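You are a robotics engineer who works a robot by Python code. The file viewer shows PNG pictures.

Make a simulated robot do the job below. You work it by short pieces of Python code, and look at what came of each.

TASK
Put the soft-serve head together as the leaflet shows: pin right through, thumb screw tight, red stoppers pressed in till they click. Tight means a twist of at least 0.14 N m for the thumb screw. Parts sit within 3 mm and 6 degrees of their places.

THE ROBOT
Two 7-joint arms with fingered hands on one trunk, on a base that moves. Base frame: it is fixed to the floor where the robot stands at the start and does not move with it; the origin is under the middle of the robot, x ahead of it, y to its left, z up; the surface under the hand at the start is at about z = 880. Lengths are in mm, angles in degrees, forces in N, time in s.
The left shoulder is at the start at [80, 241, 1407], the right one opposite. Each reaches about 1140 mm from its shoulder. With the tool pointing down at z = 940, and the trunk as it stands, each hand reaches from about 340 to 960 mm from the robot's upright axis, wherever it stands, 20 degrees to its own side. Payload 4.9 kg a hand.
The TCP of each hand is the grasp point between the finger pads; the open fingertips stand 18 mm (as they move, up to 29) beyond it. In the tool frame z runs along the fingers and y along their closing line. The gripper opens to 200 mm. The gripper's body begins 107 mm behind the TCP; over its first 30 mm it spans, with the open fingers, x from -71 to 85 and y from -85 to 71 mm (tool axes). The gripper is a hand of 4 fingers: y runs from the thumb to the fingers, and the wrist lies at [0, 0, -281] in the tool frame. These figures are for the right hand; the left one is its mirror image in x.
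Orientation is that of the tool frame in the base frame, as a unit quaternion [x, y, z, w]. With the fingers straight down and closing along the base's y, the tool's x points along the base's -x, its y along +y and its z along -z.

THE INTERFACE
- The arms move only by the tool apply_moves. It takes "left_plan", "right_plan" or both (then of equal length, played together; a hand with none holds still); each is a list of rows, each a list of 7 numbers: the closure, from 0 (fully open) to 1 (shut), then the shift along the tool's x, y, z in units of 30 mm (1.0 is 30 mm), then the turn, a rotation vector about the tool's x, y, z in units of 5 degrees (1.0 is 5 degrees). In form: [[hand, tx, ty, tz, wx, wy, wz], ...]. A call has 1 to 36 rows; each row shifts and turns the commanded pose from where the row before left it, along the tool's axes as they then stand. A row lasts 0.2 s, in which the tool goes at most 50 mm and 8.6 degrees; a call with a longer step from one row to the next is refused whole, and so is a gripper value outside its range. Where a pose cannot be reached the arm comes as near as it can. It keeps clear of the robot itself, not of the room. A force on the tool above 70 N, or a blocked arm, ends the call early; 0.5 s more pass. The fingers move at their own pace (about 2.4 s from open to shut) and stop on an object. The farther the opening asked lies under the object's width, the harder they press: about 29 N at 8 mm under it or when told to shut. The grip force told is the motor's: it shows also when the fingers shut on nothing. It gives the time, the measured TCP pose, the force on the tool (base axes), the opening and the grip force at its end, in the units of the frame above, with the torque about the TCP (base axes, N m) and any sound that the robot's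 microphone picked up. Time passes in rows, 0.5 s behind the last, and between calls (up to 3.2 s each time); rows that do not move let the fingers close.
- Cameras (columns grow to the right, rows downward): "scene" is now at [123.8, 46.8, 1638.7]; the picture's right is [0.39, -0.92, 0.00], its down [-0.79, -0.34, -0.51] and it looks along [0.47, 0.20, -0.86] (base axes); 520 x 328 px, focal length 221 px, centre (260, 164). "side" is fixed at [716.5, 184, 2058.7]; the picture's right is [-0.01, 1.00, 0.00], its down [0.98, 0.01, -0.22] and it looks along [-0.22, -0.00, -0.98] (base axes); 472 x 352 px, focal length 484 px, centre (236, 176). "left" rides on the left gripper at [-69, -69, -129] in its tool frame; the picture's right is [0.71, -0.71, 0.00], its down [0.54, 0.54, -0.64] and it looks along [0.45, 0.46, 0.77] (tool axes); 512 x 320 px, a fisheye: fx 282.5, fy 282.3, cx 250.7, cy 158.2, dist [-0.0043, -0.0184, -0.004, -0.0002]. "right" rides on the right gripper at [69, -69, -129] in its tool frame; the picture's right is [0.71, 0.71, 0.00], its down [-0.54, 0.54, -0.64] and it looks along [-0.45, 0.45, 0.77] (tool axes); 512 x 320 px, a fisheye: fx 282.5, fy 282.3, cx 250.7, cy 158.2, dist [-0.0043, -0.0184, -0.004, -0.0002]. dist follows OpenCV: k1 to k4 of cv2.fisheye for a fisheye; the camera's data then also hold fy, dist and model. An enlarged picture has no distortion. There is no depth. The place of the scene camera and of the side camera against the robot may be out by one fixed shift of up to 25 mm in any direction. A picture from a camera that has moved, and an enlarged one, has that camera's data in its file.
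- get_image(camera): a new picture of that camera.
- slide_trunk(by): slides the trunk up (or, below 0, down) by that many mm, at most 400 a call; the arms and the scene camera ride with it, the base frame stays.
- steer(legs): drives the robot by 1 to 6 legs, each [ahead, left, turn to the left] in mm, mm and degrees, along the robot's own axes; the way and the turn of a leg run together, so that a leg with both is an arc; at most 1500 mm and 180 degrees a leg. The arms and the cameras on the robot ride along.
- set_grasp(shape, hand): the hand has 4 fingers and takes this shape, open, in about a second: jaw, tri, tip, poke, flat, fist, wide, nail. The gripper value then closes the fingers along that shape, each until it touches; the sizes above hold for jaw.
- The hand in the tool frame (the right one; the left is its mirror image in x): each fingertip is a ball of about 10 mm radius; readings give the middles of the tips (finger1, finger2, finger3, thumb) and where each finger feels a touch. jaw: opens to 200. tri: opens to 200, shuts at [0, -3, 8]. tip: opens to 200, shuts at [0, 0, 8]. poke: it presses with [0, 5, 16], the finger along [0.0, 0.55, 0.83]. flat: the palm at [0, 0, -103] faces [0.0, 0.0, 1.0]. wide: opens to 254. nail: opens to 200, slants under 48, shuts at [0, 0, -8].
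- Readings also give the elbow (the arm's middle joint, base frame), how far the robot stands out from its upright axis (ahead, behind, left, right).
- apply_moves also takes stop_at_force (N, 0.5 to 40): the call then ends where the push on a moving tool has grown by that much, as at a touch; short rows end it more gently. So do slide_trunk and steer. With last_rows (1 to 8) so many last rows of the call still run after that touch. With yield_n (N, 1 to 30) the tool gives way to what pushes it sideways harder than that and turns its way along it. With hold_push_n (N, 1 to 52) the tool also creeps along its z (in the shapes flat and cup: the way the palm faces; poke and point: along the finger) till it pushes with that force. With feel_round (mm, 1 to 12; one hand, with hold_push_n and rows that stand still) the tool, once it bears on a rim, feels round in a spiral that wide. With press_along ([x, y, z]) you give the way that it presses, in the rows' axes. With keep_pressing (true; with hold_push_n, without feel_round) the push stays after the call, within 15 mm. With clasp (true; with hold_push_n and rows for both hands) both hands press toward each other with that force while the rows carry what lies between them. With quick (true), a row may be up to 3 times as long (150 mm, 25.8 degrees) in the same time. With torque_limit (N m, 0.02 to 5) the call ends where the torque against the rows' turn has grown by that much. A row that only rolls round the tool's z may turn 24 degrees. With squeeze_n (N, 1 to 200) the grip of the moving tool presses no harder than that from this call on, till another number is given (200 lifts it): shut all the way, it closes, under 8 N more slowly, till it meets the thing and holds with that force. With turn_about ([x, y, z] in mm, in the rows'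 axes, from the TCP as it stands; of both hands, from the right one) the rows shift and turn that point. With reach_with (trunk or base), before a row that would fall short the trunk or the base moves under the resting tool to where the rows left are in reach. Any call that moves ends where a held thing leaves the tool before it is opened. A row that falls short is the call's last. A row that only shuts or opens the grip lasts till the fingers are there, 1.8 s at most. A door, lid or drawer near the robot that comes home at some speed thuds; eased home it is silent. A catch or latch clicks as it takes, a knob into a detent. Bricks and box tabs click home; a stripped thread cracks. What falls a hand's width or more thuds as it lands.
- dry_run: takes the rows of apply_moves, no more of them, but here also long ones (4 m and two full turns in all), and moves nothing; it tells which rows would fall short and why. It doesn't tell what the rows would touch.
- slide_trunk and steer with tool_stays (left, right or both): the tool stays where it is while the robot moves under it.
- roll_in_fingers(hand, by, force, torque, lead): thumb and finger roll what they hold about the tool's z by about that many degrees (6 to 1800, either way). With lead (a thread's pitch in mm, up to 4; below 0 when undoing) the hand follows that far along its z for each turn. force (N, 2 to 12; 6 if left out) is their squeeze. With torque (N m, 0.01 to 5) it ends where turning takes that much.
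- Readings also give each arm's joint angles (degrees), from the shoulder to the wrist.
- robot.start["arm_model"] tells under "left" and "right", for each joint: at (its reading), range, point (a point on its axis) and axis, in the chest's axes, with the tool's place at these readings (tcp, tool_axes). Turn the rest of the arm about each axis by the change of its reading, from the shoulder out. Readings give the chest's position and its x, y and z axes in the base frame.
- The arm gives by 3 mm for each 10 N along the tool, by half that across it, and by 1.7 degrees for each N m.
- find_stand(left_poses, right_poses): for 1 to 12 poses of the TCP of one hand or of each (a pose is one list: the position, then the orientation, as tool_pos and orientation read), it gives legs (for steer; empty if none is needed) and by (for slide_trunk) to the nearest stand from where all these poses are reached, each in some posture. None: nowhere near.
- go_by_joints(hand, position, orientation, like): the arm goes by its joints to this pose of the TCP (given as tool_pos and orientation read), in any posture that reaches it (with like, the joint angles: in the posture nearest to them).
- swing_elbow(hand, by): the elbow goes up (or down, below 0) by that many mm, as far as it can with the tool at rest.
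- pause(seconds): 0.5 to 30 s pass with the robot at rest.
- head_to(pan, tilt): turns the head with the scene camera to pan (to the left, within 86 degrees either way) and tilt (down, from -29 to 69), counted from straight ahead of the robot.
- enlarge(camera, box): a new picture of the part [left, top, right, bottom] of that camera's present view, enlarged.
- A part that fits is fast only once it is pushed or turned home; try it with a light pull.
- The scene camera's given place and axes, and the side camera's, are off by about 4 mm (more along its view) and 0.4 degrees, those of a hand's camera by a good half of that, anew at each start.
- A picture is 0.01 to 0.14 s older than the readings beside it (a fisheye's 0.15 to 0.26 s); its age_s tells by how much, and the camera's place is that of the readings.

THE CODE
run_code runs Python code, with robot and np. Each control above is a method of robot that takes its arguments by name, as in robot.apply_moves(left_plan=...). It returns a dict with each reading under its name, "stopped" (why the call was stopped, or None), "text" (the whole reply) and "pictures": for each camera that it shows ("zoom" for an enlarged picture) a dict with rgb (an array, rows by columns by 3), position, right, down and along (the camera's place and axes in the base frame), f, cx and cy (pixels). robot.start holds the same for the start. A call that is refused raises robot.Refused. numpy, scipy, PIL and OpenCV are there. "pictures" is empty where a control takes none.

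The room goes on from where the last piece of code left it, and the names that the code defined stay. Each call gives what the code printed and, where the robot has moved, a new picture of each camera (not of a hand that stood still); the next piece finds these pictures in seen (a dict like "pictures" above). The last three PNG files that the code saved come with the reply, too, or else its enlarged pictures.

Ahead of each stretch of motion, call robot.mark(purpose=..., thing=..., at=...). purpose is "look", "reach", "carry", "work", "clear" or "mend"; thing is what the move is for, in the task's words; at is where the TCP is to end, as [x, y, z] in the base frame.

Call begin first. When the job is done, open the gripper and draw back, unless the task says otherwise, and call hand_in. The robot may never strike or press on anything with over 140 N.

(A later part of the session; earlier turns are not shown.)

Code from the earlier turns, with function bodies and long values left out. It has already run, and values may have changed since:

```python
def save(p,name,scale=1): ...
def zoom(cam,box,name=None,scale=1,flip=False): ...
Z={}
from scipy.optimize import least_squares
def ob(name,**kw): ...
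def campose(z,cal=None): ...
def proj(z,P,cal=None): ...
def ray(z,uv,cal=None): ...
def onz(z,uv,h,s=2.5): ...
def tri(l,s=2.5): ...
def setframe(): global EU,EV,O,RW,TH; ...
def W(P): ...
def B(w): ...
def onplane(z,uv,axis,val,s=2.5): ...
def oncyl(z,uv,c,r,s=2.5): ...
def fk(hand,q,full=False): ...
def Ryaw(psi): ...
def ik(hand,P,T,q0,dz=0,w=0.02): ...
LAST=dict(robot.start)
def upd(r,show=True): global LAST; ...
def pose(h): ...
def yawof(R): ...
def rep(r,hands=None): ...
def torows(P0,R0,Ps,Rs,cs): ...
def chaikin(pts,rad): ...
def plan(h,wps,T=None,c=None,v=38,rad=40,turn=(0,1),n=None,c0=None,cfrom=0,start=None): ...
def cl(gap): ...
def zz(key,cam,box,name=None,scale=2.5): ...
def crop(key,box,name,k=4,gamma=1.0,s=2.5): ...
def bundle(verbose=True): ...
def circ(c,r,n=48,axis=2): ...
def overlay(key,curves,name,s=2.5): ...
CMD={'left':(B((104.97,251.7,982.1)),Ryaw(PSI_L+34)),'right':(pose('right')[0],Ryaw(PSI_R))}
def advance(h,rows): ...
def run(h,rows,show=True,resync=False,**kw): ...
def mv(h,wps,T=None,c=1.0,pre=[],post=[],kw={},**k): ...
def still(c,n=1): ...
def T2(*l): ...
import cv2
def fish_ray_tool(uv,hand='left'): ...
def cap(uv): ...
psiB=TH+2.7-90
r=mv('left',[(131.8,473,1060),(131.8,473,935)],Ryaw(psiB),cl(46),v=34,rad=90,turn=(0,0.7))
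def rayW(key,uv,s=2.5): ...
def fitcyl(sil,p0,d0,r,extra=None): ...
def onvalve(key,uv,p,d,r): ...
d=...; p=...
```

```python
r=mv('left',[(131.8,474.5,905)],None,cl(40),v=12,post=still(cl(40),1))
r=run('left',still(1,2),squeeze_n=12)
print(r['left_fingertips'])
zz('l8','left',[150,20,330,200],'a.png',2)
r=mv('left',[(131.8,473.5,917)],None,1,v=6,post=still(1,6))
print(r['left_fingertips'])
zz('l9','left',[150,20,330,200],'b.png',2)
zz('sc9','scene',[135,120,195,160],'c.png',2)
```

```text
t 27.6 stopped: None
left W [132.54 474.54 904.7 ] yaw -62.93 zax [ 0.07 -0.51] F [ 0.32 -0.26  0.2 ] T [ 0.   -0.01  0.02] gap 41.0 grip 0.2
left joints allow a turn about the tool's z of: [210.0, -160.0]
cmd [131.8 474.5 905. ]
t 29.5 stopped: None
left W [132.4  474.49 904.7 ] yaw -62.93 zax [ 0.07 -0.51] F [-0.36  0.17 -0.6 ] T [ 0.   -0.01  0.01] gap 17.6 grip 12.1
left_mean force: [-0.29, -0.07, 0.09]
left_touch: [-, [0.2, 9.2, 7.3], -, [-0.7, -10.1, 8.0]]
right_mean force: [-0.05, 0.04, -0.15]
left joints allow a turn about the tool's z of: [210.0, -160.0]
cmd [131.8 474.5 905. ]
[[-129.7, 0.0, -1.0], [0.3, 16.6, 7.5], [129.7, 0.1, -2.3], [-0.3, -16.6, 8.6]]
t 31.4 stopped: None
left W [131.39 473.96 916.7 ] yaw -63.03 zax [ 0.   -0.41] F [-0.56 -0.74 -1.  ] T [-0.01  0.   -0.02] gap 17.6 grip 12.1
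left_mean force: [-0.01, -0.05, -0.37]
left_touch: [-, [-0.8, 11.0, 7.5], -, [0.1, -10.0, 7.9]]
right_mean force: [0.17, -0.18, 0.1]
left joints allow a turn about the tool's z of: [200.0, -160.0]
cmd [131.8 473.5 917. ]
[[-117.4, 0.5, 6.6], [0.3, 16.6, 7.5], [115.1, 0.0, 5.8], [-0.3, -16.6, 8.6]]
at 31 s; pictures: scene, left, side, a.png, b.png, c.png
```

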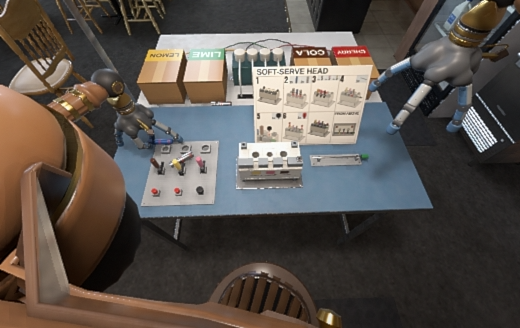

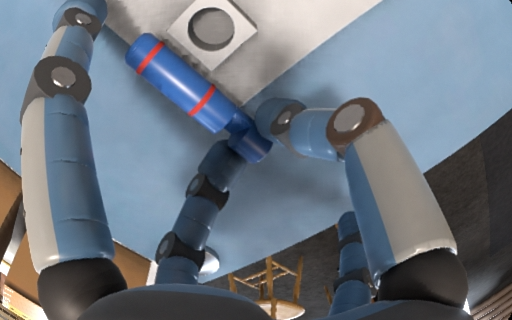

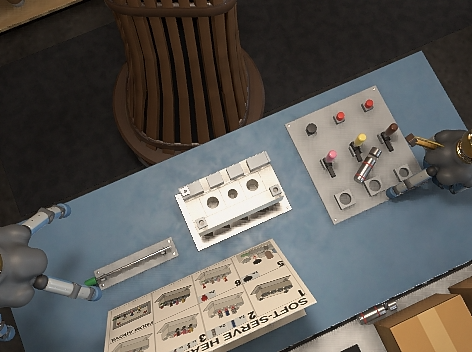

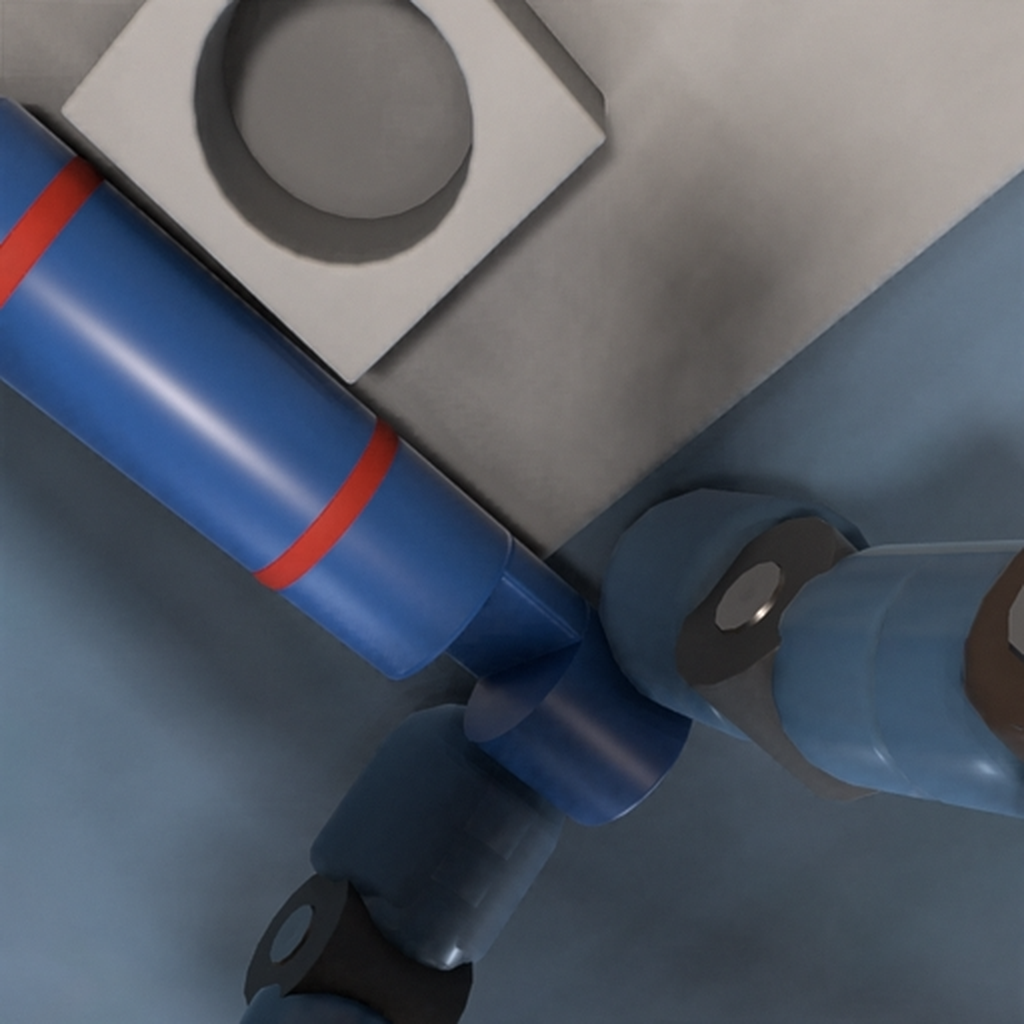

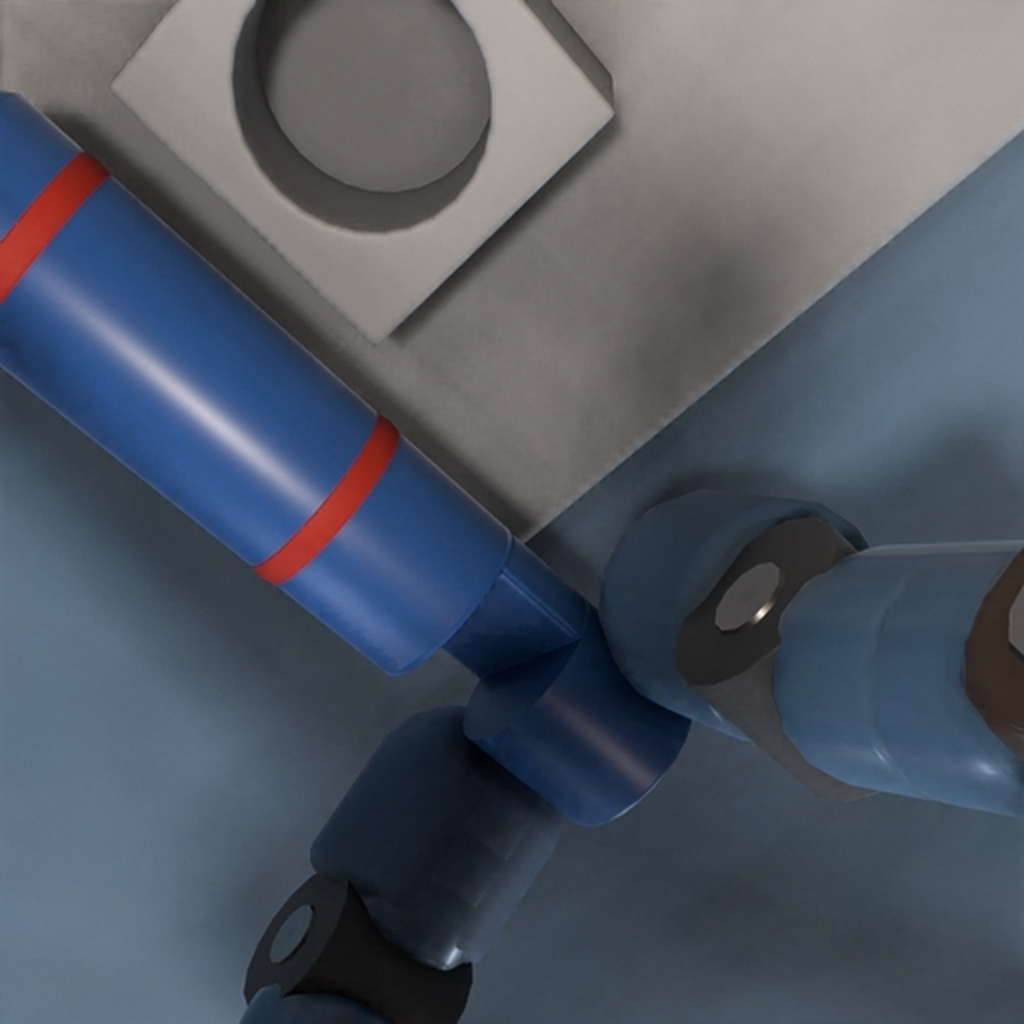

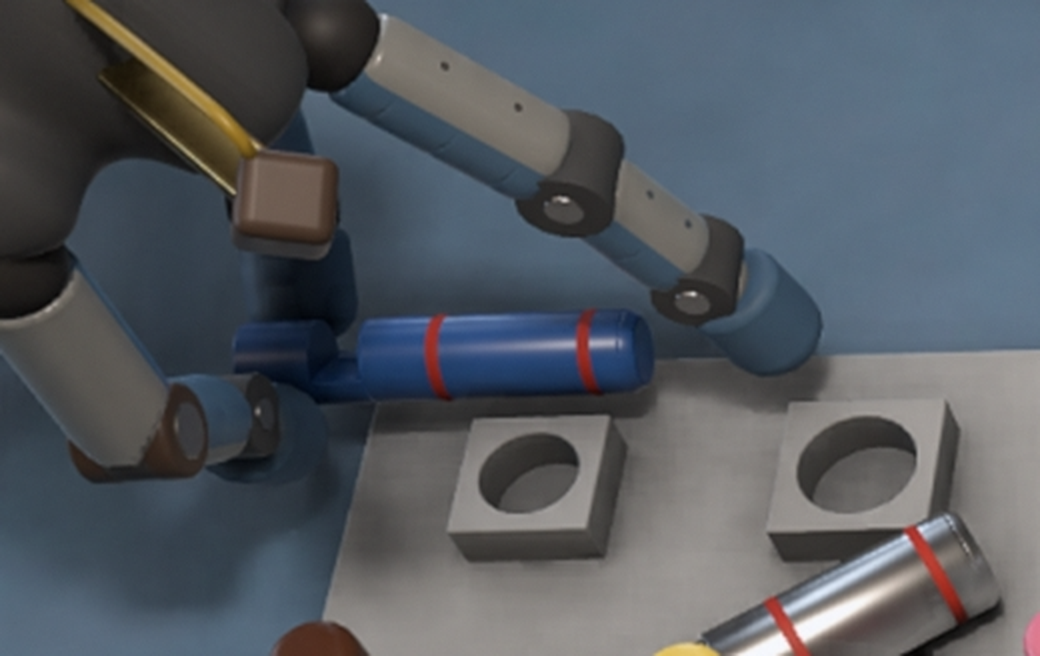

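```python
r=upd(robot.pause(seconds=1.0))
print(r['left_fingertips'])
```

```text
t 32.4 stopped: None
left W [131.39 473.96 916.7 ] yaw -63.03 zax [ 0.   -0.41] F [ 0.22  0.01 -1.2 ] T [ 0.03 -0.01 -0.03] gap 17.6 grip 12.6
right W [  17.29 -378.66 1200.2 ] yaw 69.64 zax [-0.05 -0.36] F [-0.26 -0.1  -0.6 ] T [ 0.01  0.02 -0.01] gap 199.8 grip 0.1
left_mean force: [0.25, 0.09, -0.43]
left_touch: [-, [0.7, 10.8, 6.8], -, [-0.1, -9.7, 8.1]]
right_mean force: [0.08, 0.17, 0.14]
[[-117.4, 0.5, 6.6], [0.3, 16.6, 7.5], [115.1, 0.0, 5.8], [-0.3, -16.6, 8.6]]
at 32 s; pictures: scene, side
```

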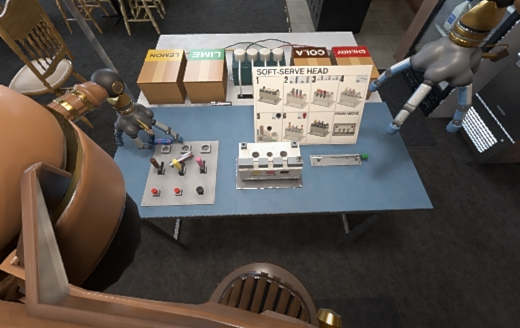

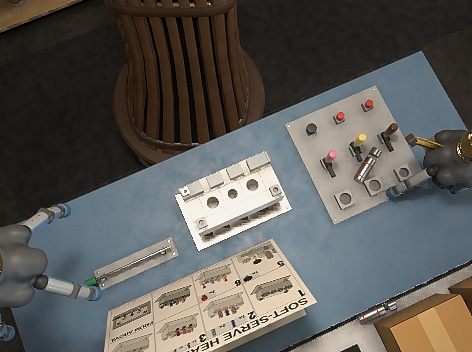

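```python
r=run('left',still(1,6),squeeze_n=3)
print(r['left_fingertips'])
zz('l10','left',[150,20,330,200],'a.png',2)
```

```text
t 34.1 stopped: None
left W [131.39 473.96 916.7 ] yaw -63.03 zax [ 0.   -0.41] F [ 0.13  0.05 -0.1 ] T [ 0.02  0.   -0.01] gap 16.0 grip 2.9
left_mean force: [-0.13, 0.07, -0.34]
left_touch: [-, [-0.5, 11.5, 9.8], -, [-0.2, -8.8, 8.3]]
right_mean force: [-0.1, -0.15, -0.28]
left joints allow a turn about the tool's z of: [200.0, -160.0]
cmd [131.8 473.5 917. ]
[[-130.2, -0.2, -1.4], [0.7, 20.3, 9.5], [130.7, 0.1, -0.8], [-0.3, -16.6, 8.6]]
at 34 s; pictures: scene, side, a.png
```

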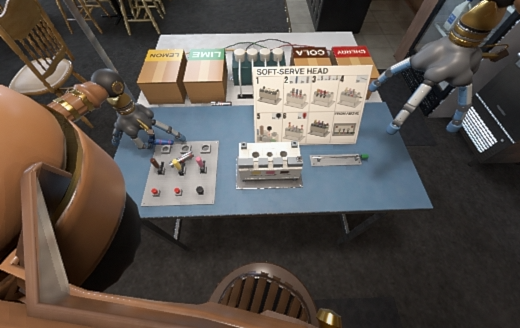

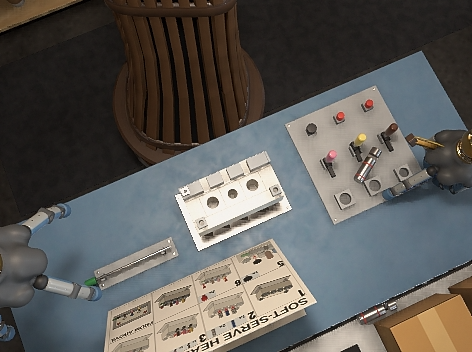

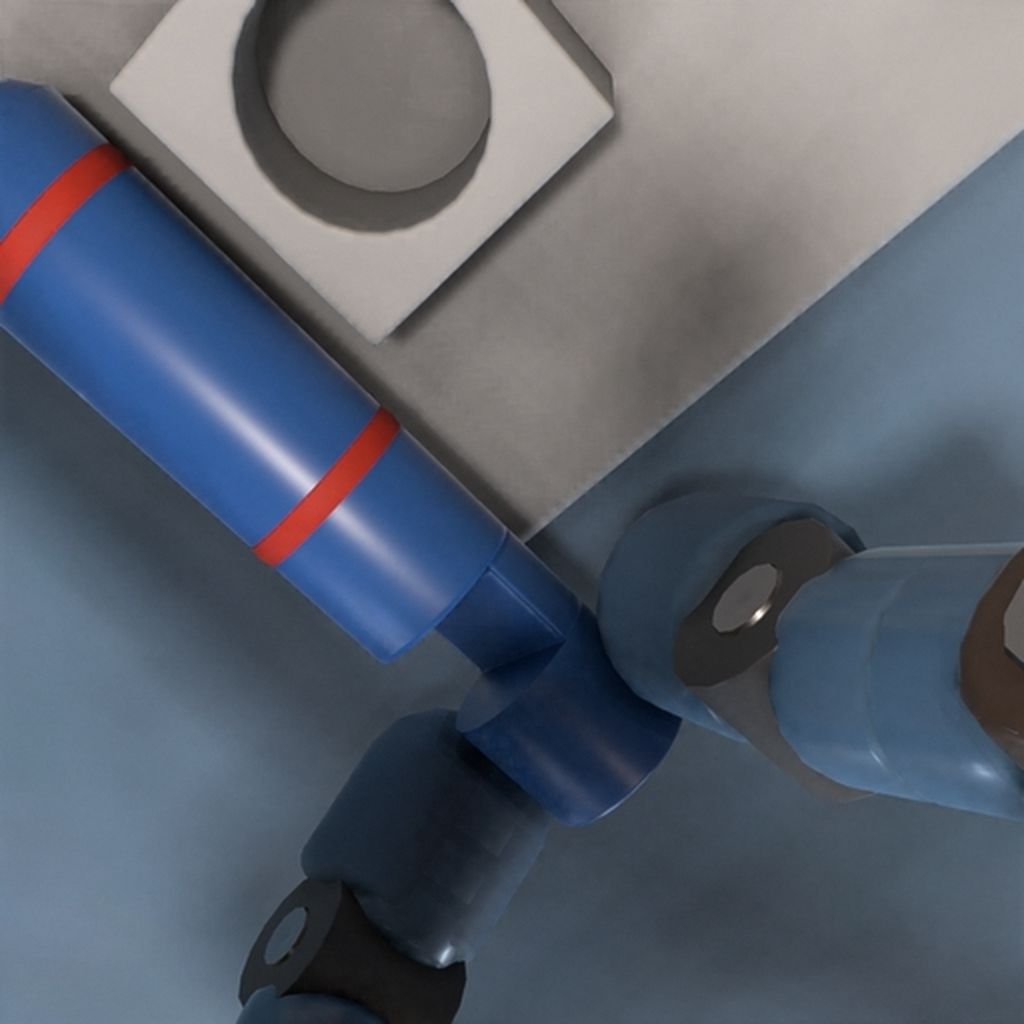

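```python
def arcpt(th,L,r,rb,ch):
    t=np.radians(th);h1=(L-ch)*np.sin(t)+r*np.cos(t);h2=L*np.sin(t)+rb*np.cos(t)
    ts=np.arctan2(r-rb,ch)
    if t<ts: return (L-ch)*np.cos(t)-r*np.sin(t),h1
    return L*np.cos(t)-rb*np.sin(t)-np.hypot(ch,r-rb),h2
def arcw(ths,foot,dirv,z0,L,r,rb,ch,dz=0):
    o=[]
    for th in ths:
        x,h=arcpt(th,L,r,rb,ch);o.append((foot[0]+dirv[0]*x,foot[1]+dirv[1]*x,z0+h+8+dz))
    return o
def thru(h,ws,c=1.0,Ts=None):
    return torows(*CMD[h],[B(w) for w in ws],Ts or [CMD[h][1]]*len(ws),[c]*len(ws))
dv=np.array([-0.047,0.999]);x0,h0=arcpt(8,85,10,7.7,4);foot=W(CMD['left'][0])[:2]-dv*x0
ws=arcw(np.linspace(11,50,10),foot,dv,887.7,85,10,7.7,4,-0.3);print(np.array(ws))
r=run('left',thru('left',ws)+still(1,2))
print(r['left_fingertips'])
zz('l11','left',[150,20,330,200],'a.png')
zz('sc11','scene',[135,115,195,160],'b.png')
```

```text
[[131.86 472.28 920.67]
 [131.96 470.16 926.46]
 [132.08 467.6  932.08]
 [132.22 464.62 937.48]
 [132.38 461.24 942.64]
 [132.55 457.48 947.76]
 [132.75 453.34 952.7 ]
 [132.96 448.83 957.32]
 [133.19 443.99 961.58]
 [133.43 438.84 965.46]]
t 36.6 stopped: None
left W [135.27 439.33 962.7 ] yaw -63.03 zax [ 0.   -0.41] F [ 0.88  0.48 -1.2 ] T [-0.01  0.   -0.03] gap 16.3 grip 2.8
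left_mean force: [-0.31, -0.28, -0.47]
left_touch: [-, [-1.3, 11.0, 8.7], -, [1.0, -10.3, 7.0]]
right_mean force: [0.27, 0.03, 0.33]
left joints allow a turn about the tool's z of: [210.0, -150.0]
cmd [133.43 438.84 965.46]
[[-130.7, -0.7, -1.4], [0.1, 19.3, 9.1], [130.4, 0.0, -2.1], [-0.1, -18.3, 7.8]]
at 37 s; pictures: scene, left, side, a.png, b.png
```

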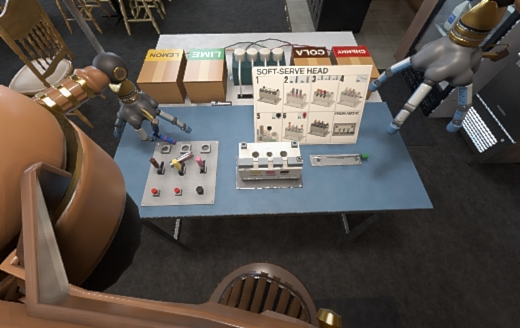

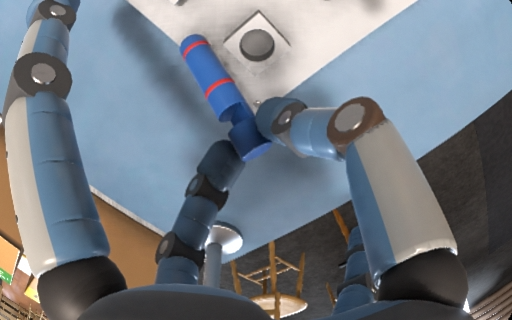

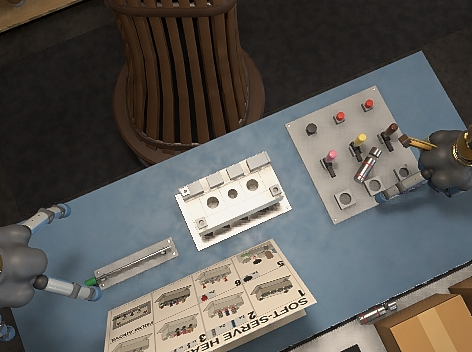

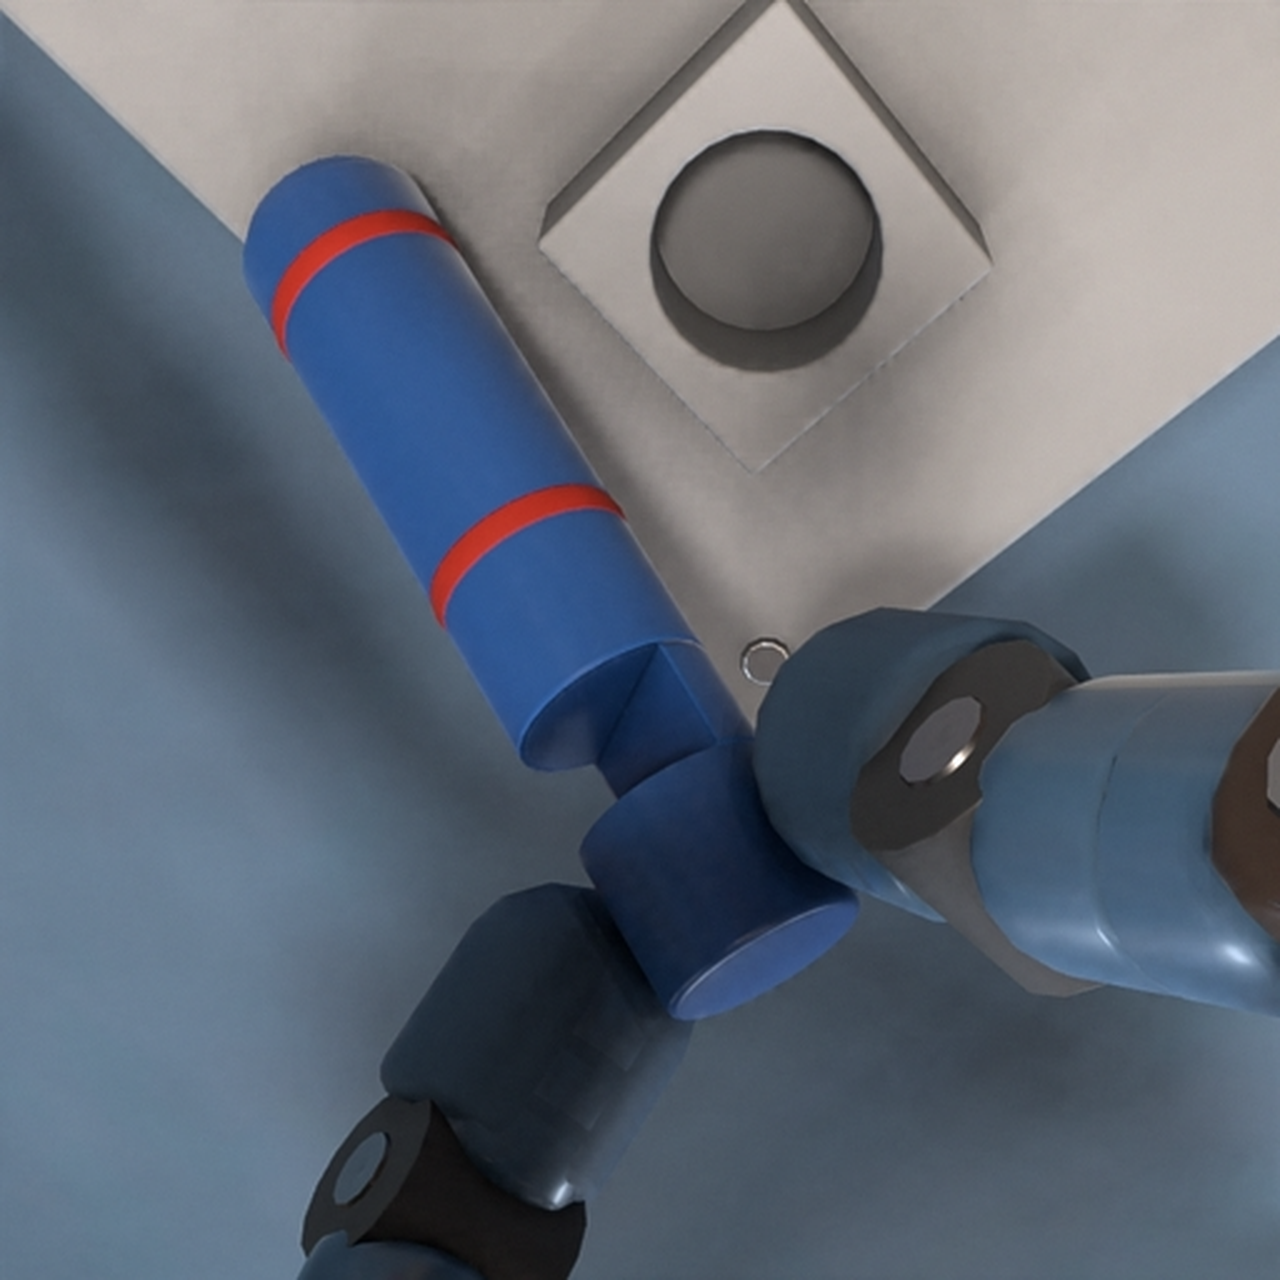

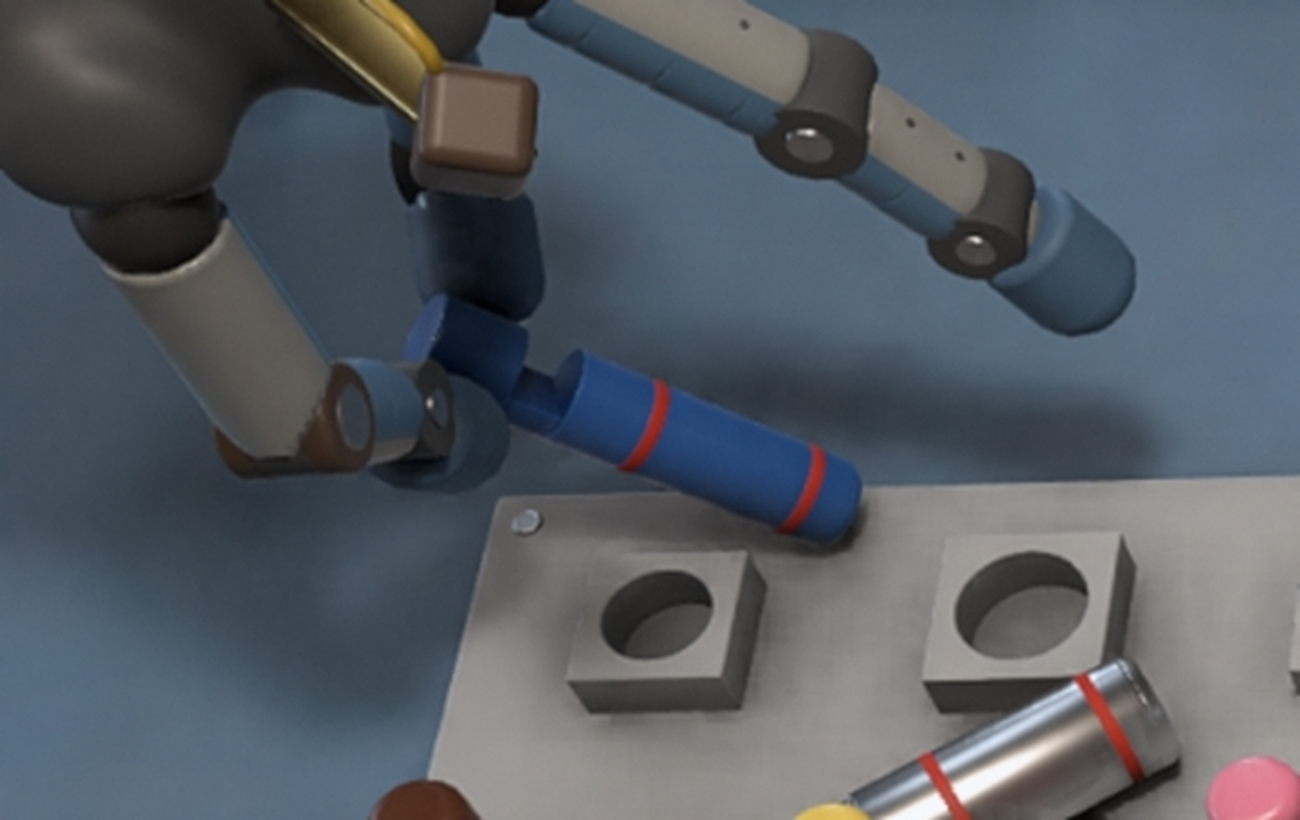

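```python
def valve_curves(top,d,r,n=None,L=96):
    d=np.array(d)/np.linalg.norm(d);e1=np.cross(d,[0.3,0.5,0.1]);e1/=np.linalg.norm(e1);e2=np.cross(d,e1)
    a=np.linspace(0,2*np.pi,49)[:,None]
    o=[top-d*s+rr*(np.cos(a)*e1+np.sin(a)*e2) for s,rr in [(0,r),(19,r),(30.5,r),(L-4,r),(L,r-2.3)]]
    return o
p,d=fitcyl({'l11':[(290,362),(400,545),(515,738),(600,893),(660,993),(465,262),(560,420),(690,625),(745,725)],'sc11':[(600,358),(700,398),(800,440),(570,440),(680,489),(770,526)]},(135,439,955),(0,0.7,0.7),10.1)
print(p,d,np.degrees(np.arcsin(d[2])))
s=[onvalve('l11',uv,p,d,10)[0] for uv in [(750,935),(700,975),(810,905)]];print(s)
top=p+d*np.mean(s)
print('notch',onvalve('l11',(660,643),top,d,10),onvalve('l11',(715,742),top,d,10))
print('top',top,'bottom',top-96*d,'pinch',W(Z['l11']['position']-pose('left')[1]@[-69,-69,-137]),W(pose('left')[0]))
overlay('l11',valve_curves(top,d,10),'a.png')
```

```text
res [ 0.17 -0.2  -0.49 -0.12 -0.3   0.12 -0.15  0.06 -0.5  -0.33  0.01 -0.05 -1.01 -0.02  0.18]
[133.77 434.68 959.32] [-0.04  0.69  0.72] 46.44720202357403
[np.float64(11.754704691967119), np.float64(12.05117860781574), np.float64(11.713386271385097)]
notch (np.float64(-28.654241213806557), array([-9.04, -3.34,  2.68])) (np.float64(-17.575051379749603), array([-8.77, -3.71,  3.05]))
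top [133.31 442.82 967.9 ] bottom [137.05 376.78 898.33] pinch [133.93 438.29 955.09] [135.27 439.33 962.7 ]
at 37 s; pictures: a.png
```

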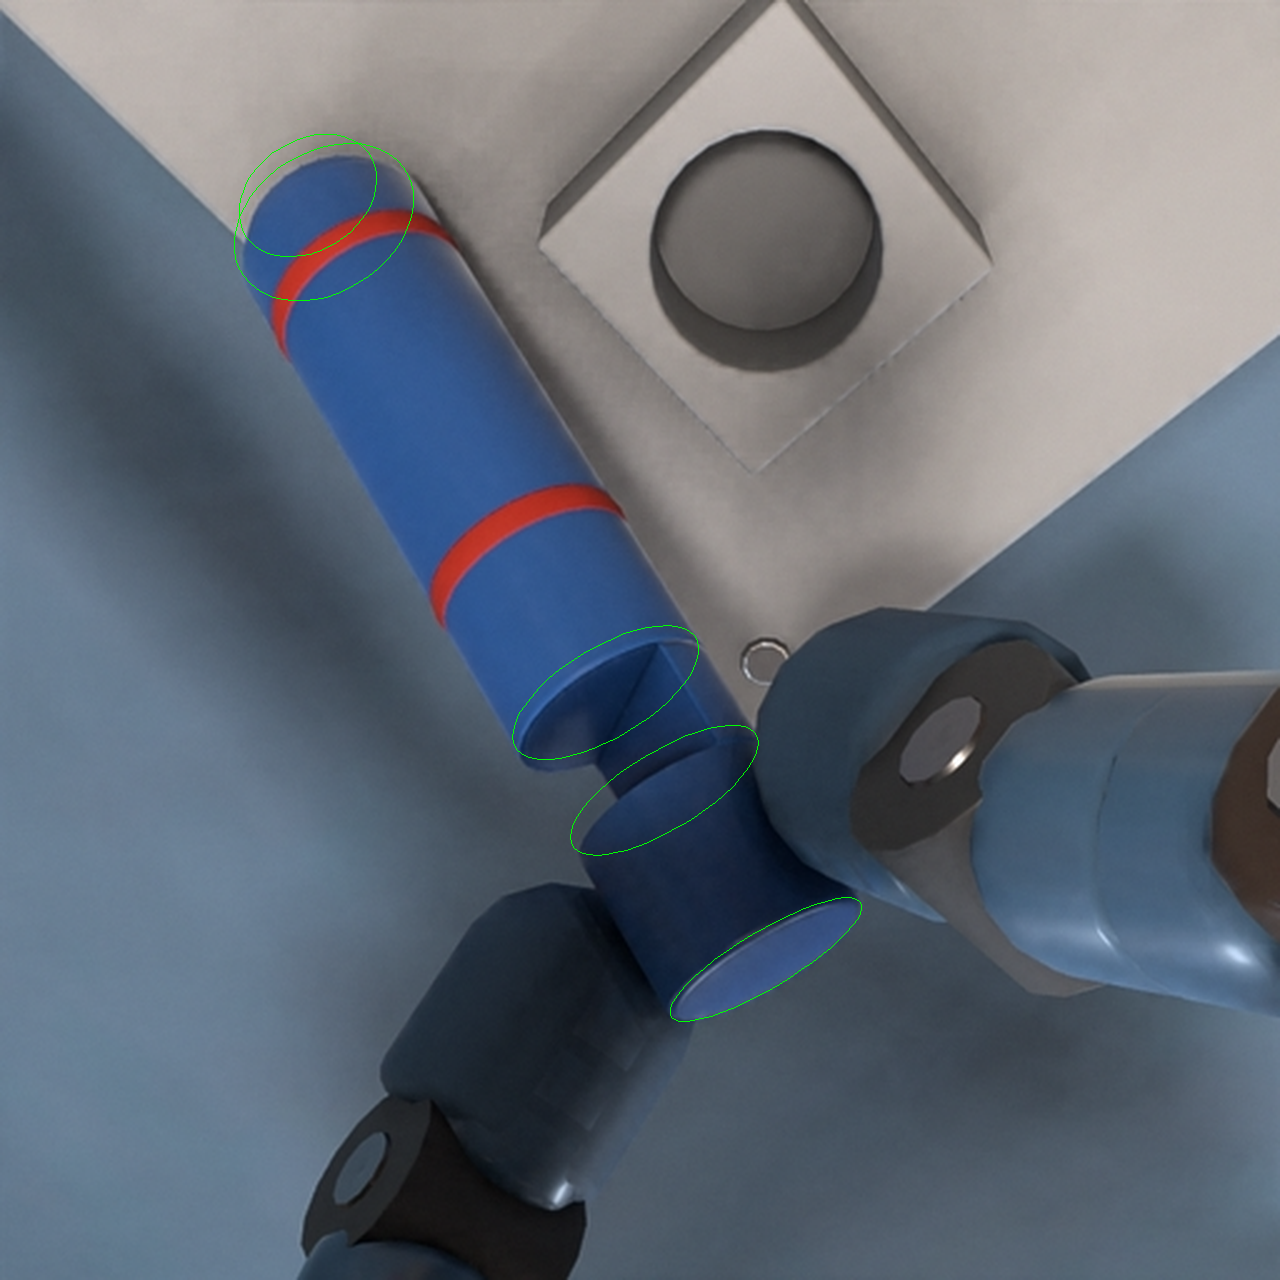

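```python
def fitvalve(obs,top0,d0,dims,free=(),prior=None,verbose=True,shift=None):
    top0=np.array(top0,float);d0=np.array(d0,float)/np.linalg.norm(d0)
    f1=np.cross(d0,[0.3,0.5,0.8]);f1/=np.linalg.norm(f1);f2=np.cross(d0,f1)
    items=[(k,t,rayW(k,uv)) for k,o in obs.items() for t,l in o.items() for uv in l]
    keys=list(obs)[1:]
    aa=np.linspace(0,2*np.pi,721)[:,None]
    def get(x):
        d=d0+x[3]*f1+x[4]*f2;d/=np.linalg.norm(d);D=dict(dims);D.update(zip(free,x[5:5+len(free)]));return top0+x[:3],d,D
    def f(x):
        top,d,D=get(x);e1=np.cross(d,[0.3,0.5,0.8]);e1/=np.linalg.norm(e1);e2=np.cross(d,e1);o=[]
        sh={k:x[5+len(free)+3*i:8+len(free)+3*i] for i,k in enumerate(keys)}
        for k,t,(a,b) in items:
            a=a+sh.get(k,0)
            if t=='sil':
                n=np.cross(b,d);n/=np.linalg.norm(n);o.append(abs((a-top)@n)-D['r'])
            else:
                rr=D['r']-(2.3 if t=='L' else 0)
                c=top-d*D[t]+rr*(np.cos(aa)*e1+np.sin(aa)*e2)-a;c=c-np.outer(c@b,b);ds=np.linalg.norm(c,axis=1);i=ds[:-1].argmin()
                tg=c[i+1]-c[i-1 if i else -2];n=np.cross(tg,b);n/=np.linalg.norm(n);o.append(c[i]@n)
        return np.r_[np.array(o)/0.15,prior(top,d) if prior else [],x[5+len(free):]/1.0,x[:3]*0.01]
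    s=least_squares(f,np.r_[np.zeros(5),[dims[k] for k in free],np.zeros(3*len(keys))],loss='soft_l1')
    top,d,D=get(s.x)
    if verbose: print('rms',np.sqrt(np.mean(s.fun[:len(items)]**2))*0.15,'top',top,'d',d*100,{k:round(D[k],2) for k in free},'shifts',s.x[5+len(free):])
    return top,d,D
DB=dict(r=10,top=0,s1=18.3,s2=29.5,a2=44,b2=46.5,a1=82,b1=84.5,c=92,L=96)
o7={'l7':dict(sil=[(556,402),(676,517),(790,626),(860,693),(10,229),(110,310),(390,541),(530,657),(640,747),(740,828)],top=[(835,787),(800,822),(862,745)],s1=[(700,693),(650,737),(735,650)],s2=[(640,595),(581,655),(665,550)],a2=[(490,497),(450,543),(530,440)],b2=[(470,480),(430,523),(510,420)],a1=[(160,212),(200,160),(120,270)],b1=[(135,185),(175,133),(95,245)])}
top,d,DB=fitvalve(o7,(132,486,897.7),(-0.05,1,0),DB,free=['r','s1','s2','a2','b2','a1','b1'],prior=lambda t,d:[(t[2]-897.9)/0.05,d[2]/0.0005])
print('bottom',onvalve('l7',(35,85),top,d,DB['r']-2.3),onvalve('l7',(65,110),top,d,DB['r']))
DS=dict(DB,r=12.6)
o5={'l5s':dict(sil=[(180,620),(400,596),(680,567),(900,541),(200,861),(400,843),(650,810),(900,782)],top=[(1012,640),(1000,720),(1000,565)],s1=[(846,660),(835,740),(838,580)],s2=[(734,660),(725,760),(728,595)],a2=[(586,680),(578,770),(580,605)],b2=[(561,680),(555,770),(555,610)],a1=[(258,740),(252,820),(250,650)],b1=[(234,740),(228,820),(226,650)],L=[(138,760),(130,690),(113,700),(114,790)])}
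top5,d5,DS=fitvalve(o5,(28,380,900.4),(-0.53,0.85,0),DS,free=['r','s1','s2','a2','b2','a1','b1','L'],prior=lambda t,d:[(t[2]-900.4)/0.05,d[2]/0.0005])
```

```text
rms 0.25596534496090456 top [132.04 485.36 897.9 ] d [-5.25 99.86 -0.  ] {'r': np.float64(10.2), 's1': np.float64(18.15), 's2': np.float64(29.75), 'a2': np.float64(43.63), 'b2': np.float64(46.46), 'a1': np.float64(83.23), 'b1': np.float64(85.85)} shifts []
bottom (np.float64(-96.1860679186854), array([-3.59, -0.19,  7.04])) (np.float64(-93.23360940609899), array([-4.52, -0.24,  9.14]))
rms 0.18708571495020185 top [ 28.03 380.13 900.4 ] d [-54.39  83.92   0.  ] {'r': np.float64(13.01), 's1': np.float64(17.76), 's2': np.float64(29.75), 'a2': np.float64(46.0), 'b2': np.float64(48.67), 'a1': np.float64(82.32), 'b1': np.float64(84.99), 'L': np.float64(95.21)} shifts []
at 37 s; pictures: none, as the robot has not moved
```

```python
DB=dict(r=10.4,top=0,s1=18,s2=30,a2=44.5,b2=47.3,a1=83,b1=85.7,c=92.5,L=96)
DS=dict(r=12.95,top=0,s1=18,s2=30,a2=45.8,b2=48.6,a1=82.8,b1=85.5,c=92.5,L=96)
o11={'l11':dict(sil=[(290,362),(400,548),(515,738),(600,893),(660,993),(465,262),(560,415),(690,628),(745,725)],top=[(750,935),(700,972),(810,905),(760,992),(720,1013),(820,952)],s1=[(620,797),(660,766),(700,746),(582,850)],s2=[(660,643),(600,665),(550,705),(545,770)],a2=[(520,527),(580,511),(470,565)],b2=[(510,503),(570,486),(460,540)],a1=[(340,255),(400,236),(300,290)],b1=[(335,228),(390,210),(290,265)])}
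top,d,_=fitvalve(o11,(133,443,965),(0,0.7,0.7),DB)
pin_=W(Z['l11']['position']-pose('left')[1]@[-69,-69,-137])
print(np.degrees(np.arcsin(d[2])),'bottom',top-96*d,'depth',(top-pin_)@d,'off',(pin_-top)-((pin_-top)@d)*d)
print('notch',onvalve('l11',(660,643),top,d,10.4),onvalve('l11',(715,742),top,d,10.4))
overlay('l11',valve_curves(top,d,10.4),'a.png')
```

```text
rms 0.5709311376358298 top [135.47 445.6  963.14] d [-4.2  68.82 72.43] {} shifts []
46.41015295375676 bottom [139.5  379.53 893.6 ] depth 10.798211674105849 off [-2.    0.12 -0.23]
notch (np.float64(-29.488365387417364), array([-9.3 , -3.63,  2.91])) (np.float64(-18.006311661001703), array([-9.  , -4.03,  3.31]))
at 37 s; pictures: a.png
```

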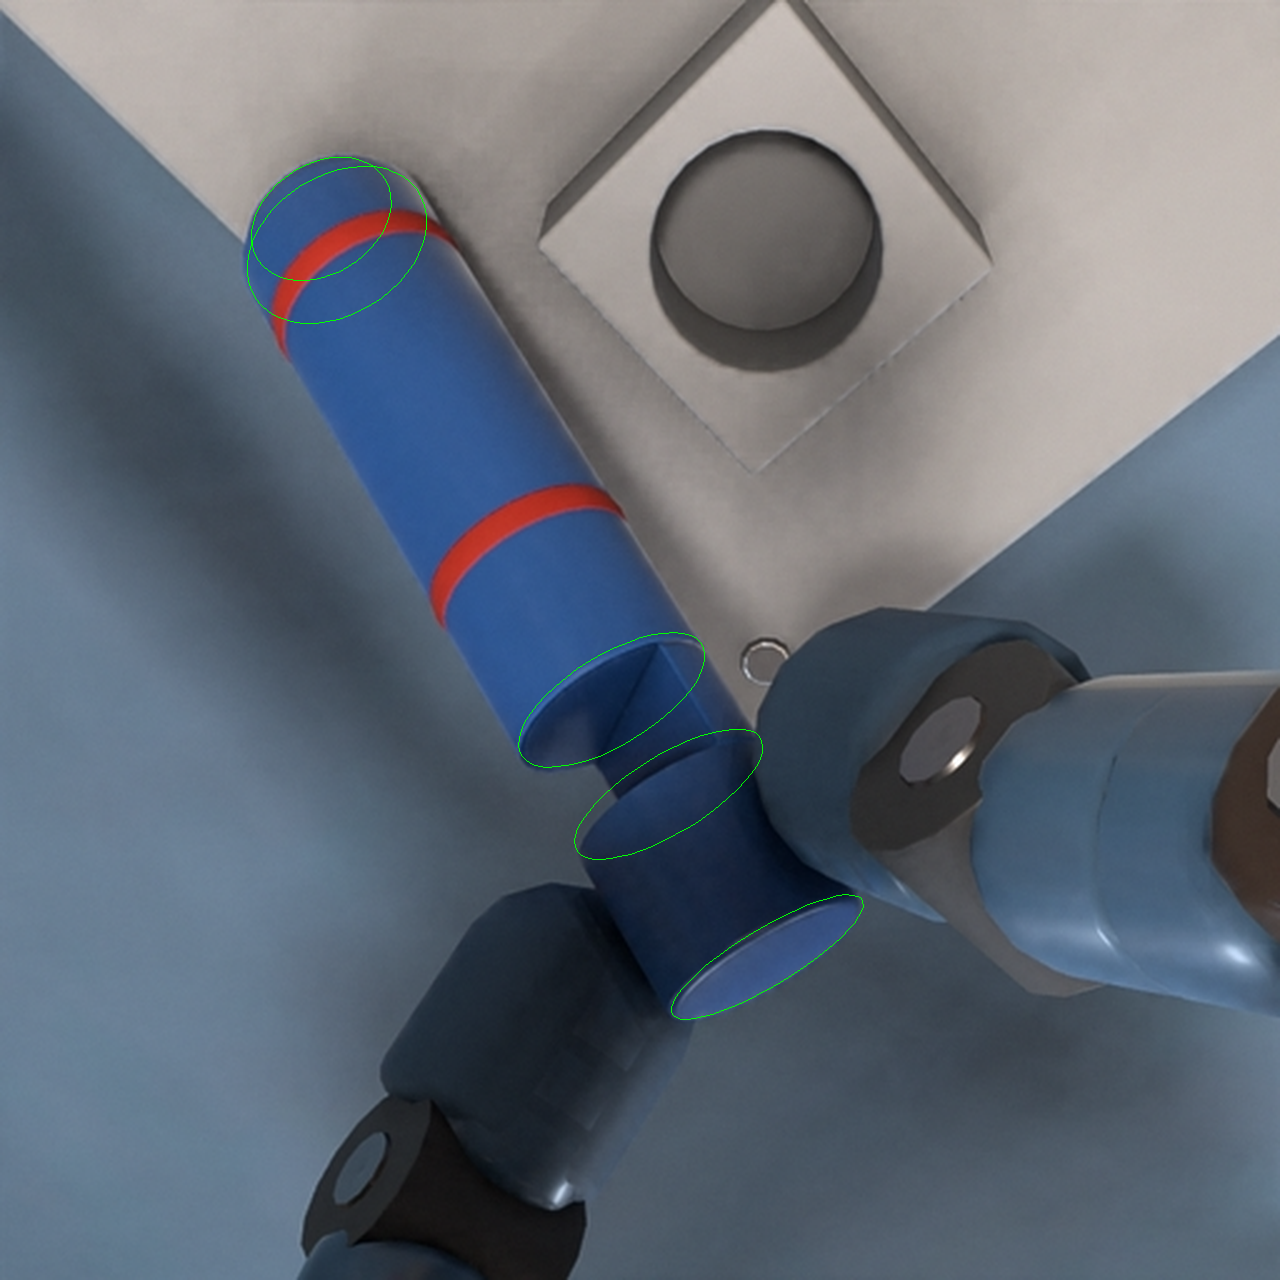

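```python
dv=np.array([-0.055,0.998]);x0,h0=arcpt(46.4,85.2,10.4,8,3.5);foot=W(CMD['left'][0])[:2]-dv*x0
ws=arcw(np.linspace(50,90,11),foot,dv,887.7,85.2,10.4,8,3.5,0.0);print(np.array(ws))
r=run('left',thru('left',ws)+still(1,2))
print(r['left_fingertips'])
zz('l12','left',[180,25,330,185],'a.png')
zz('sc12','scene',[140,115,200,160],'b.png')
```

```text
[[133.67 434.52 966.11]
 [133.95 429.5  969.33]
 [134.23 424.27 972.19]
 [134.53 418.85 974.68]
 [134.84 413.27 976.79]
 [135.15 407.56 978.5 ]
 [135.47 401.75 979.8 ]
 [135.8  395.85 980.7 ]
 [136.13 389.91 981.18]
 [136.46 383.95 981.25]
 [136.78 378.   980.9 ]]
t 39.3 stopped: None
left W [138.81 376.72 980.5 ] yaw -63.03 zax [ 0.   -0.41] F [-0.26 -0.32 -1.  ] T [ 0.01 -0.02 -0.02] gap 16.7 grip 2.8
left_mean force: [-0.27, 0.23, -0.3]
left_touch: [-, [0.3, 11.1, 8.0], -, [-0.1, -10.3, 7.7]]
right_mean force: [0.02, -0.45, 0.04]
left joints allow a turn about the tool's z of: [220.0, -140.0]
cmd [136.78 378.   980.9 ]
[[-130.7, -0.7, -1.4], [0.1, 19.3, 9.1], [130.4, 0.0, -2.1], [-0.1, -18.3, 7.8]]
at 39 s; pictures: scene, left, side, a.png, b.png
```

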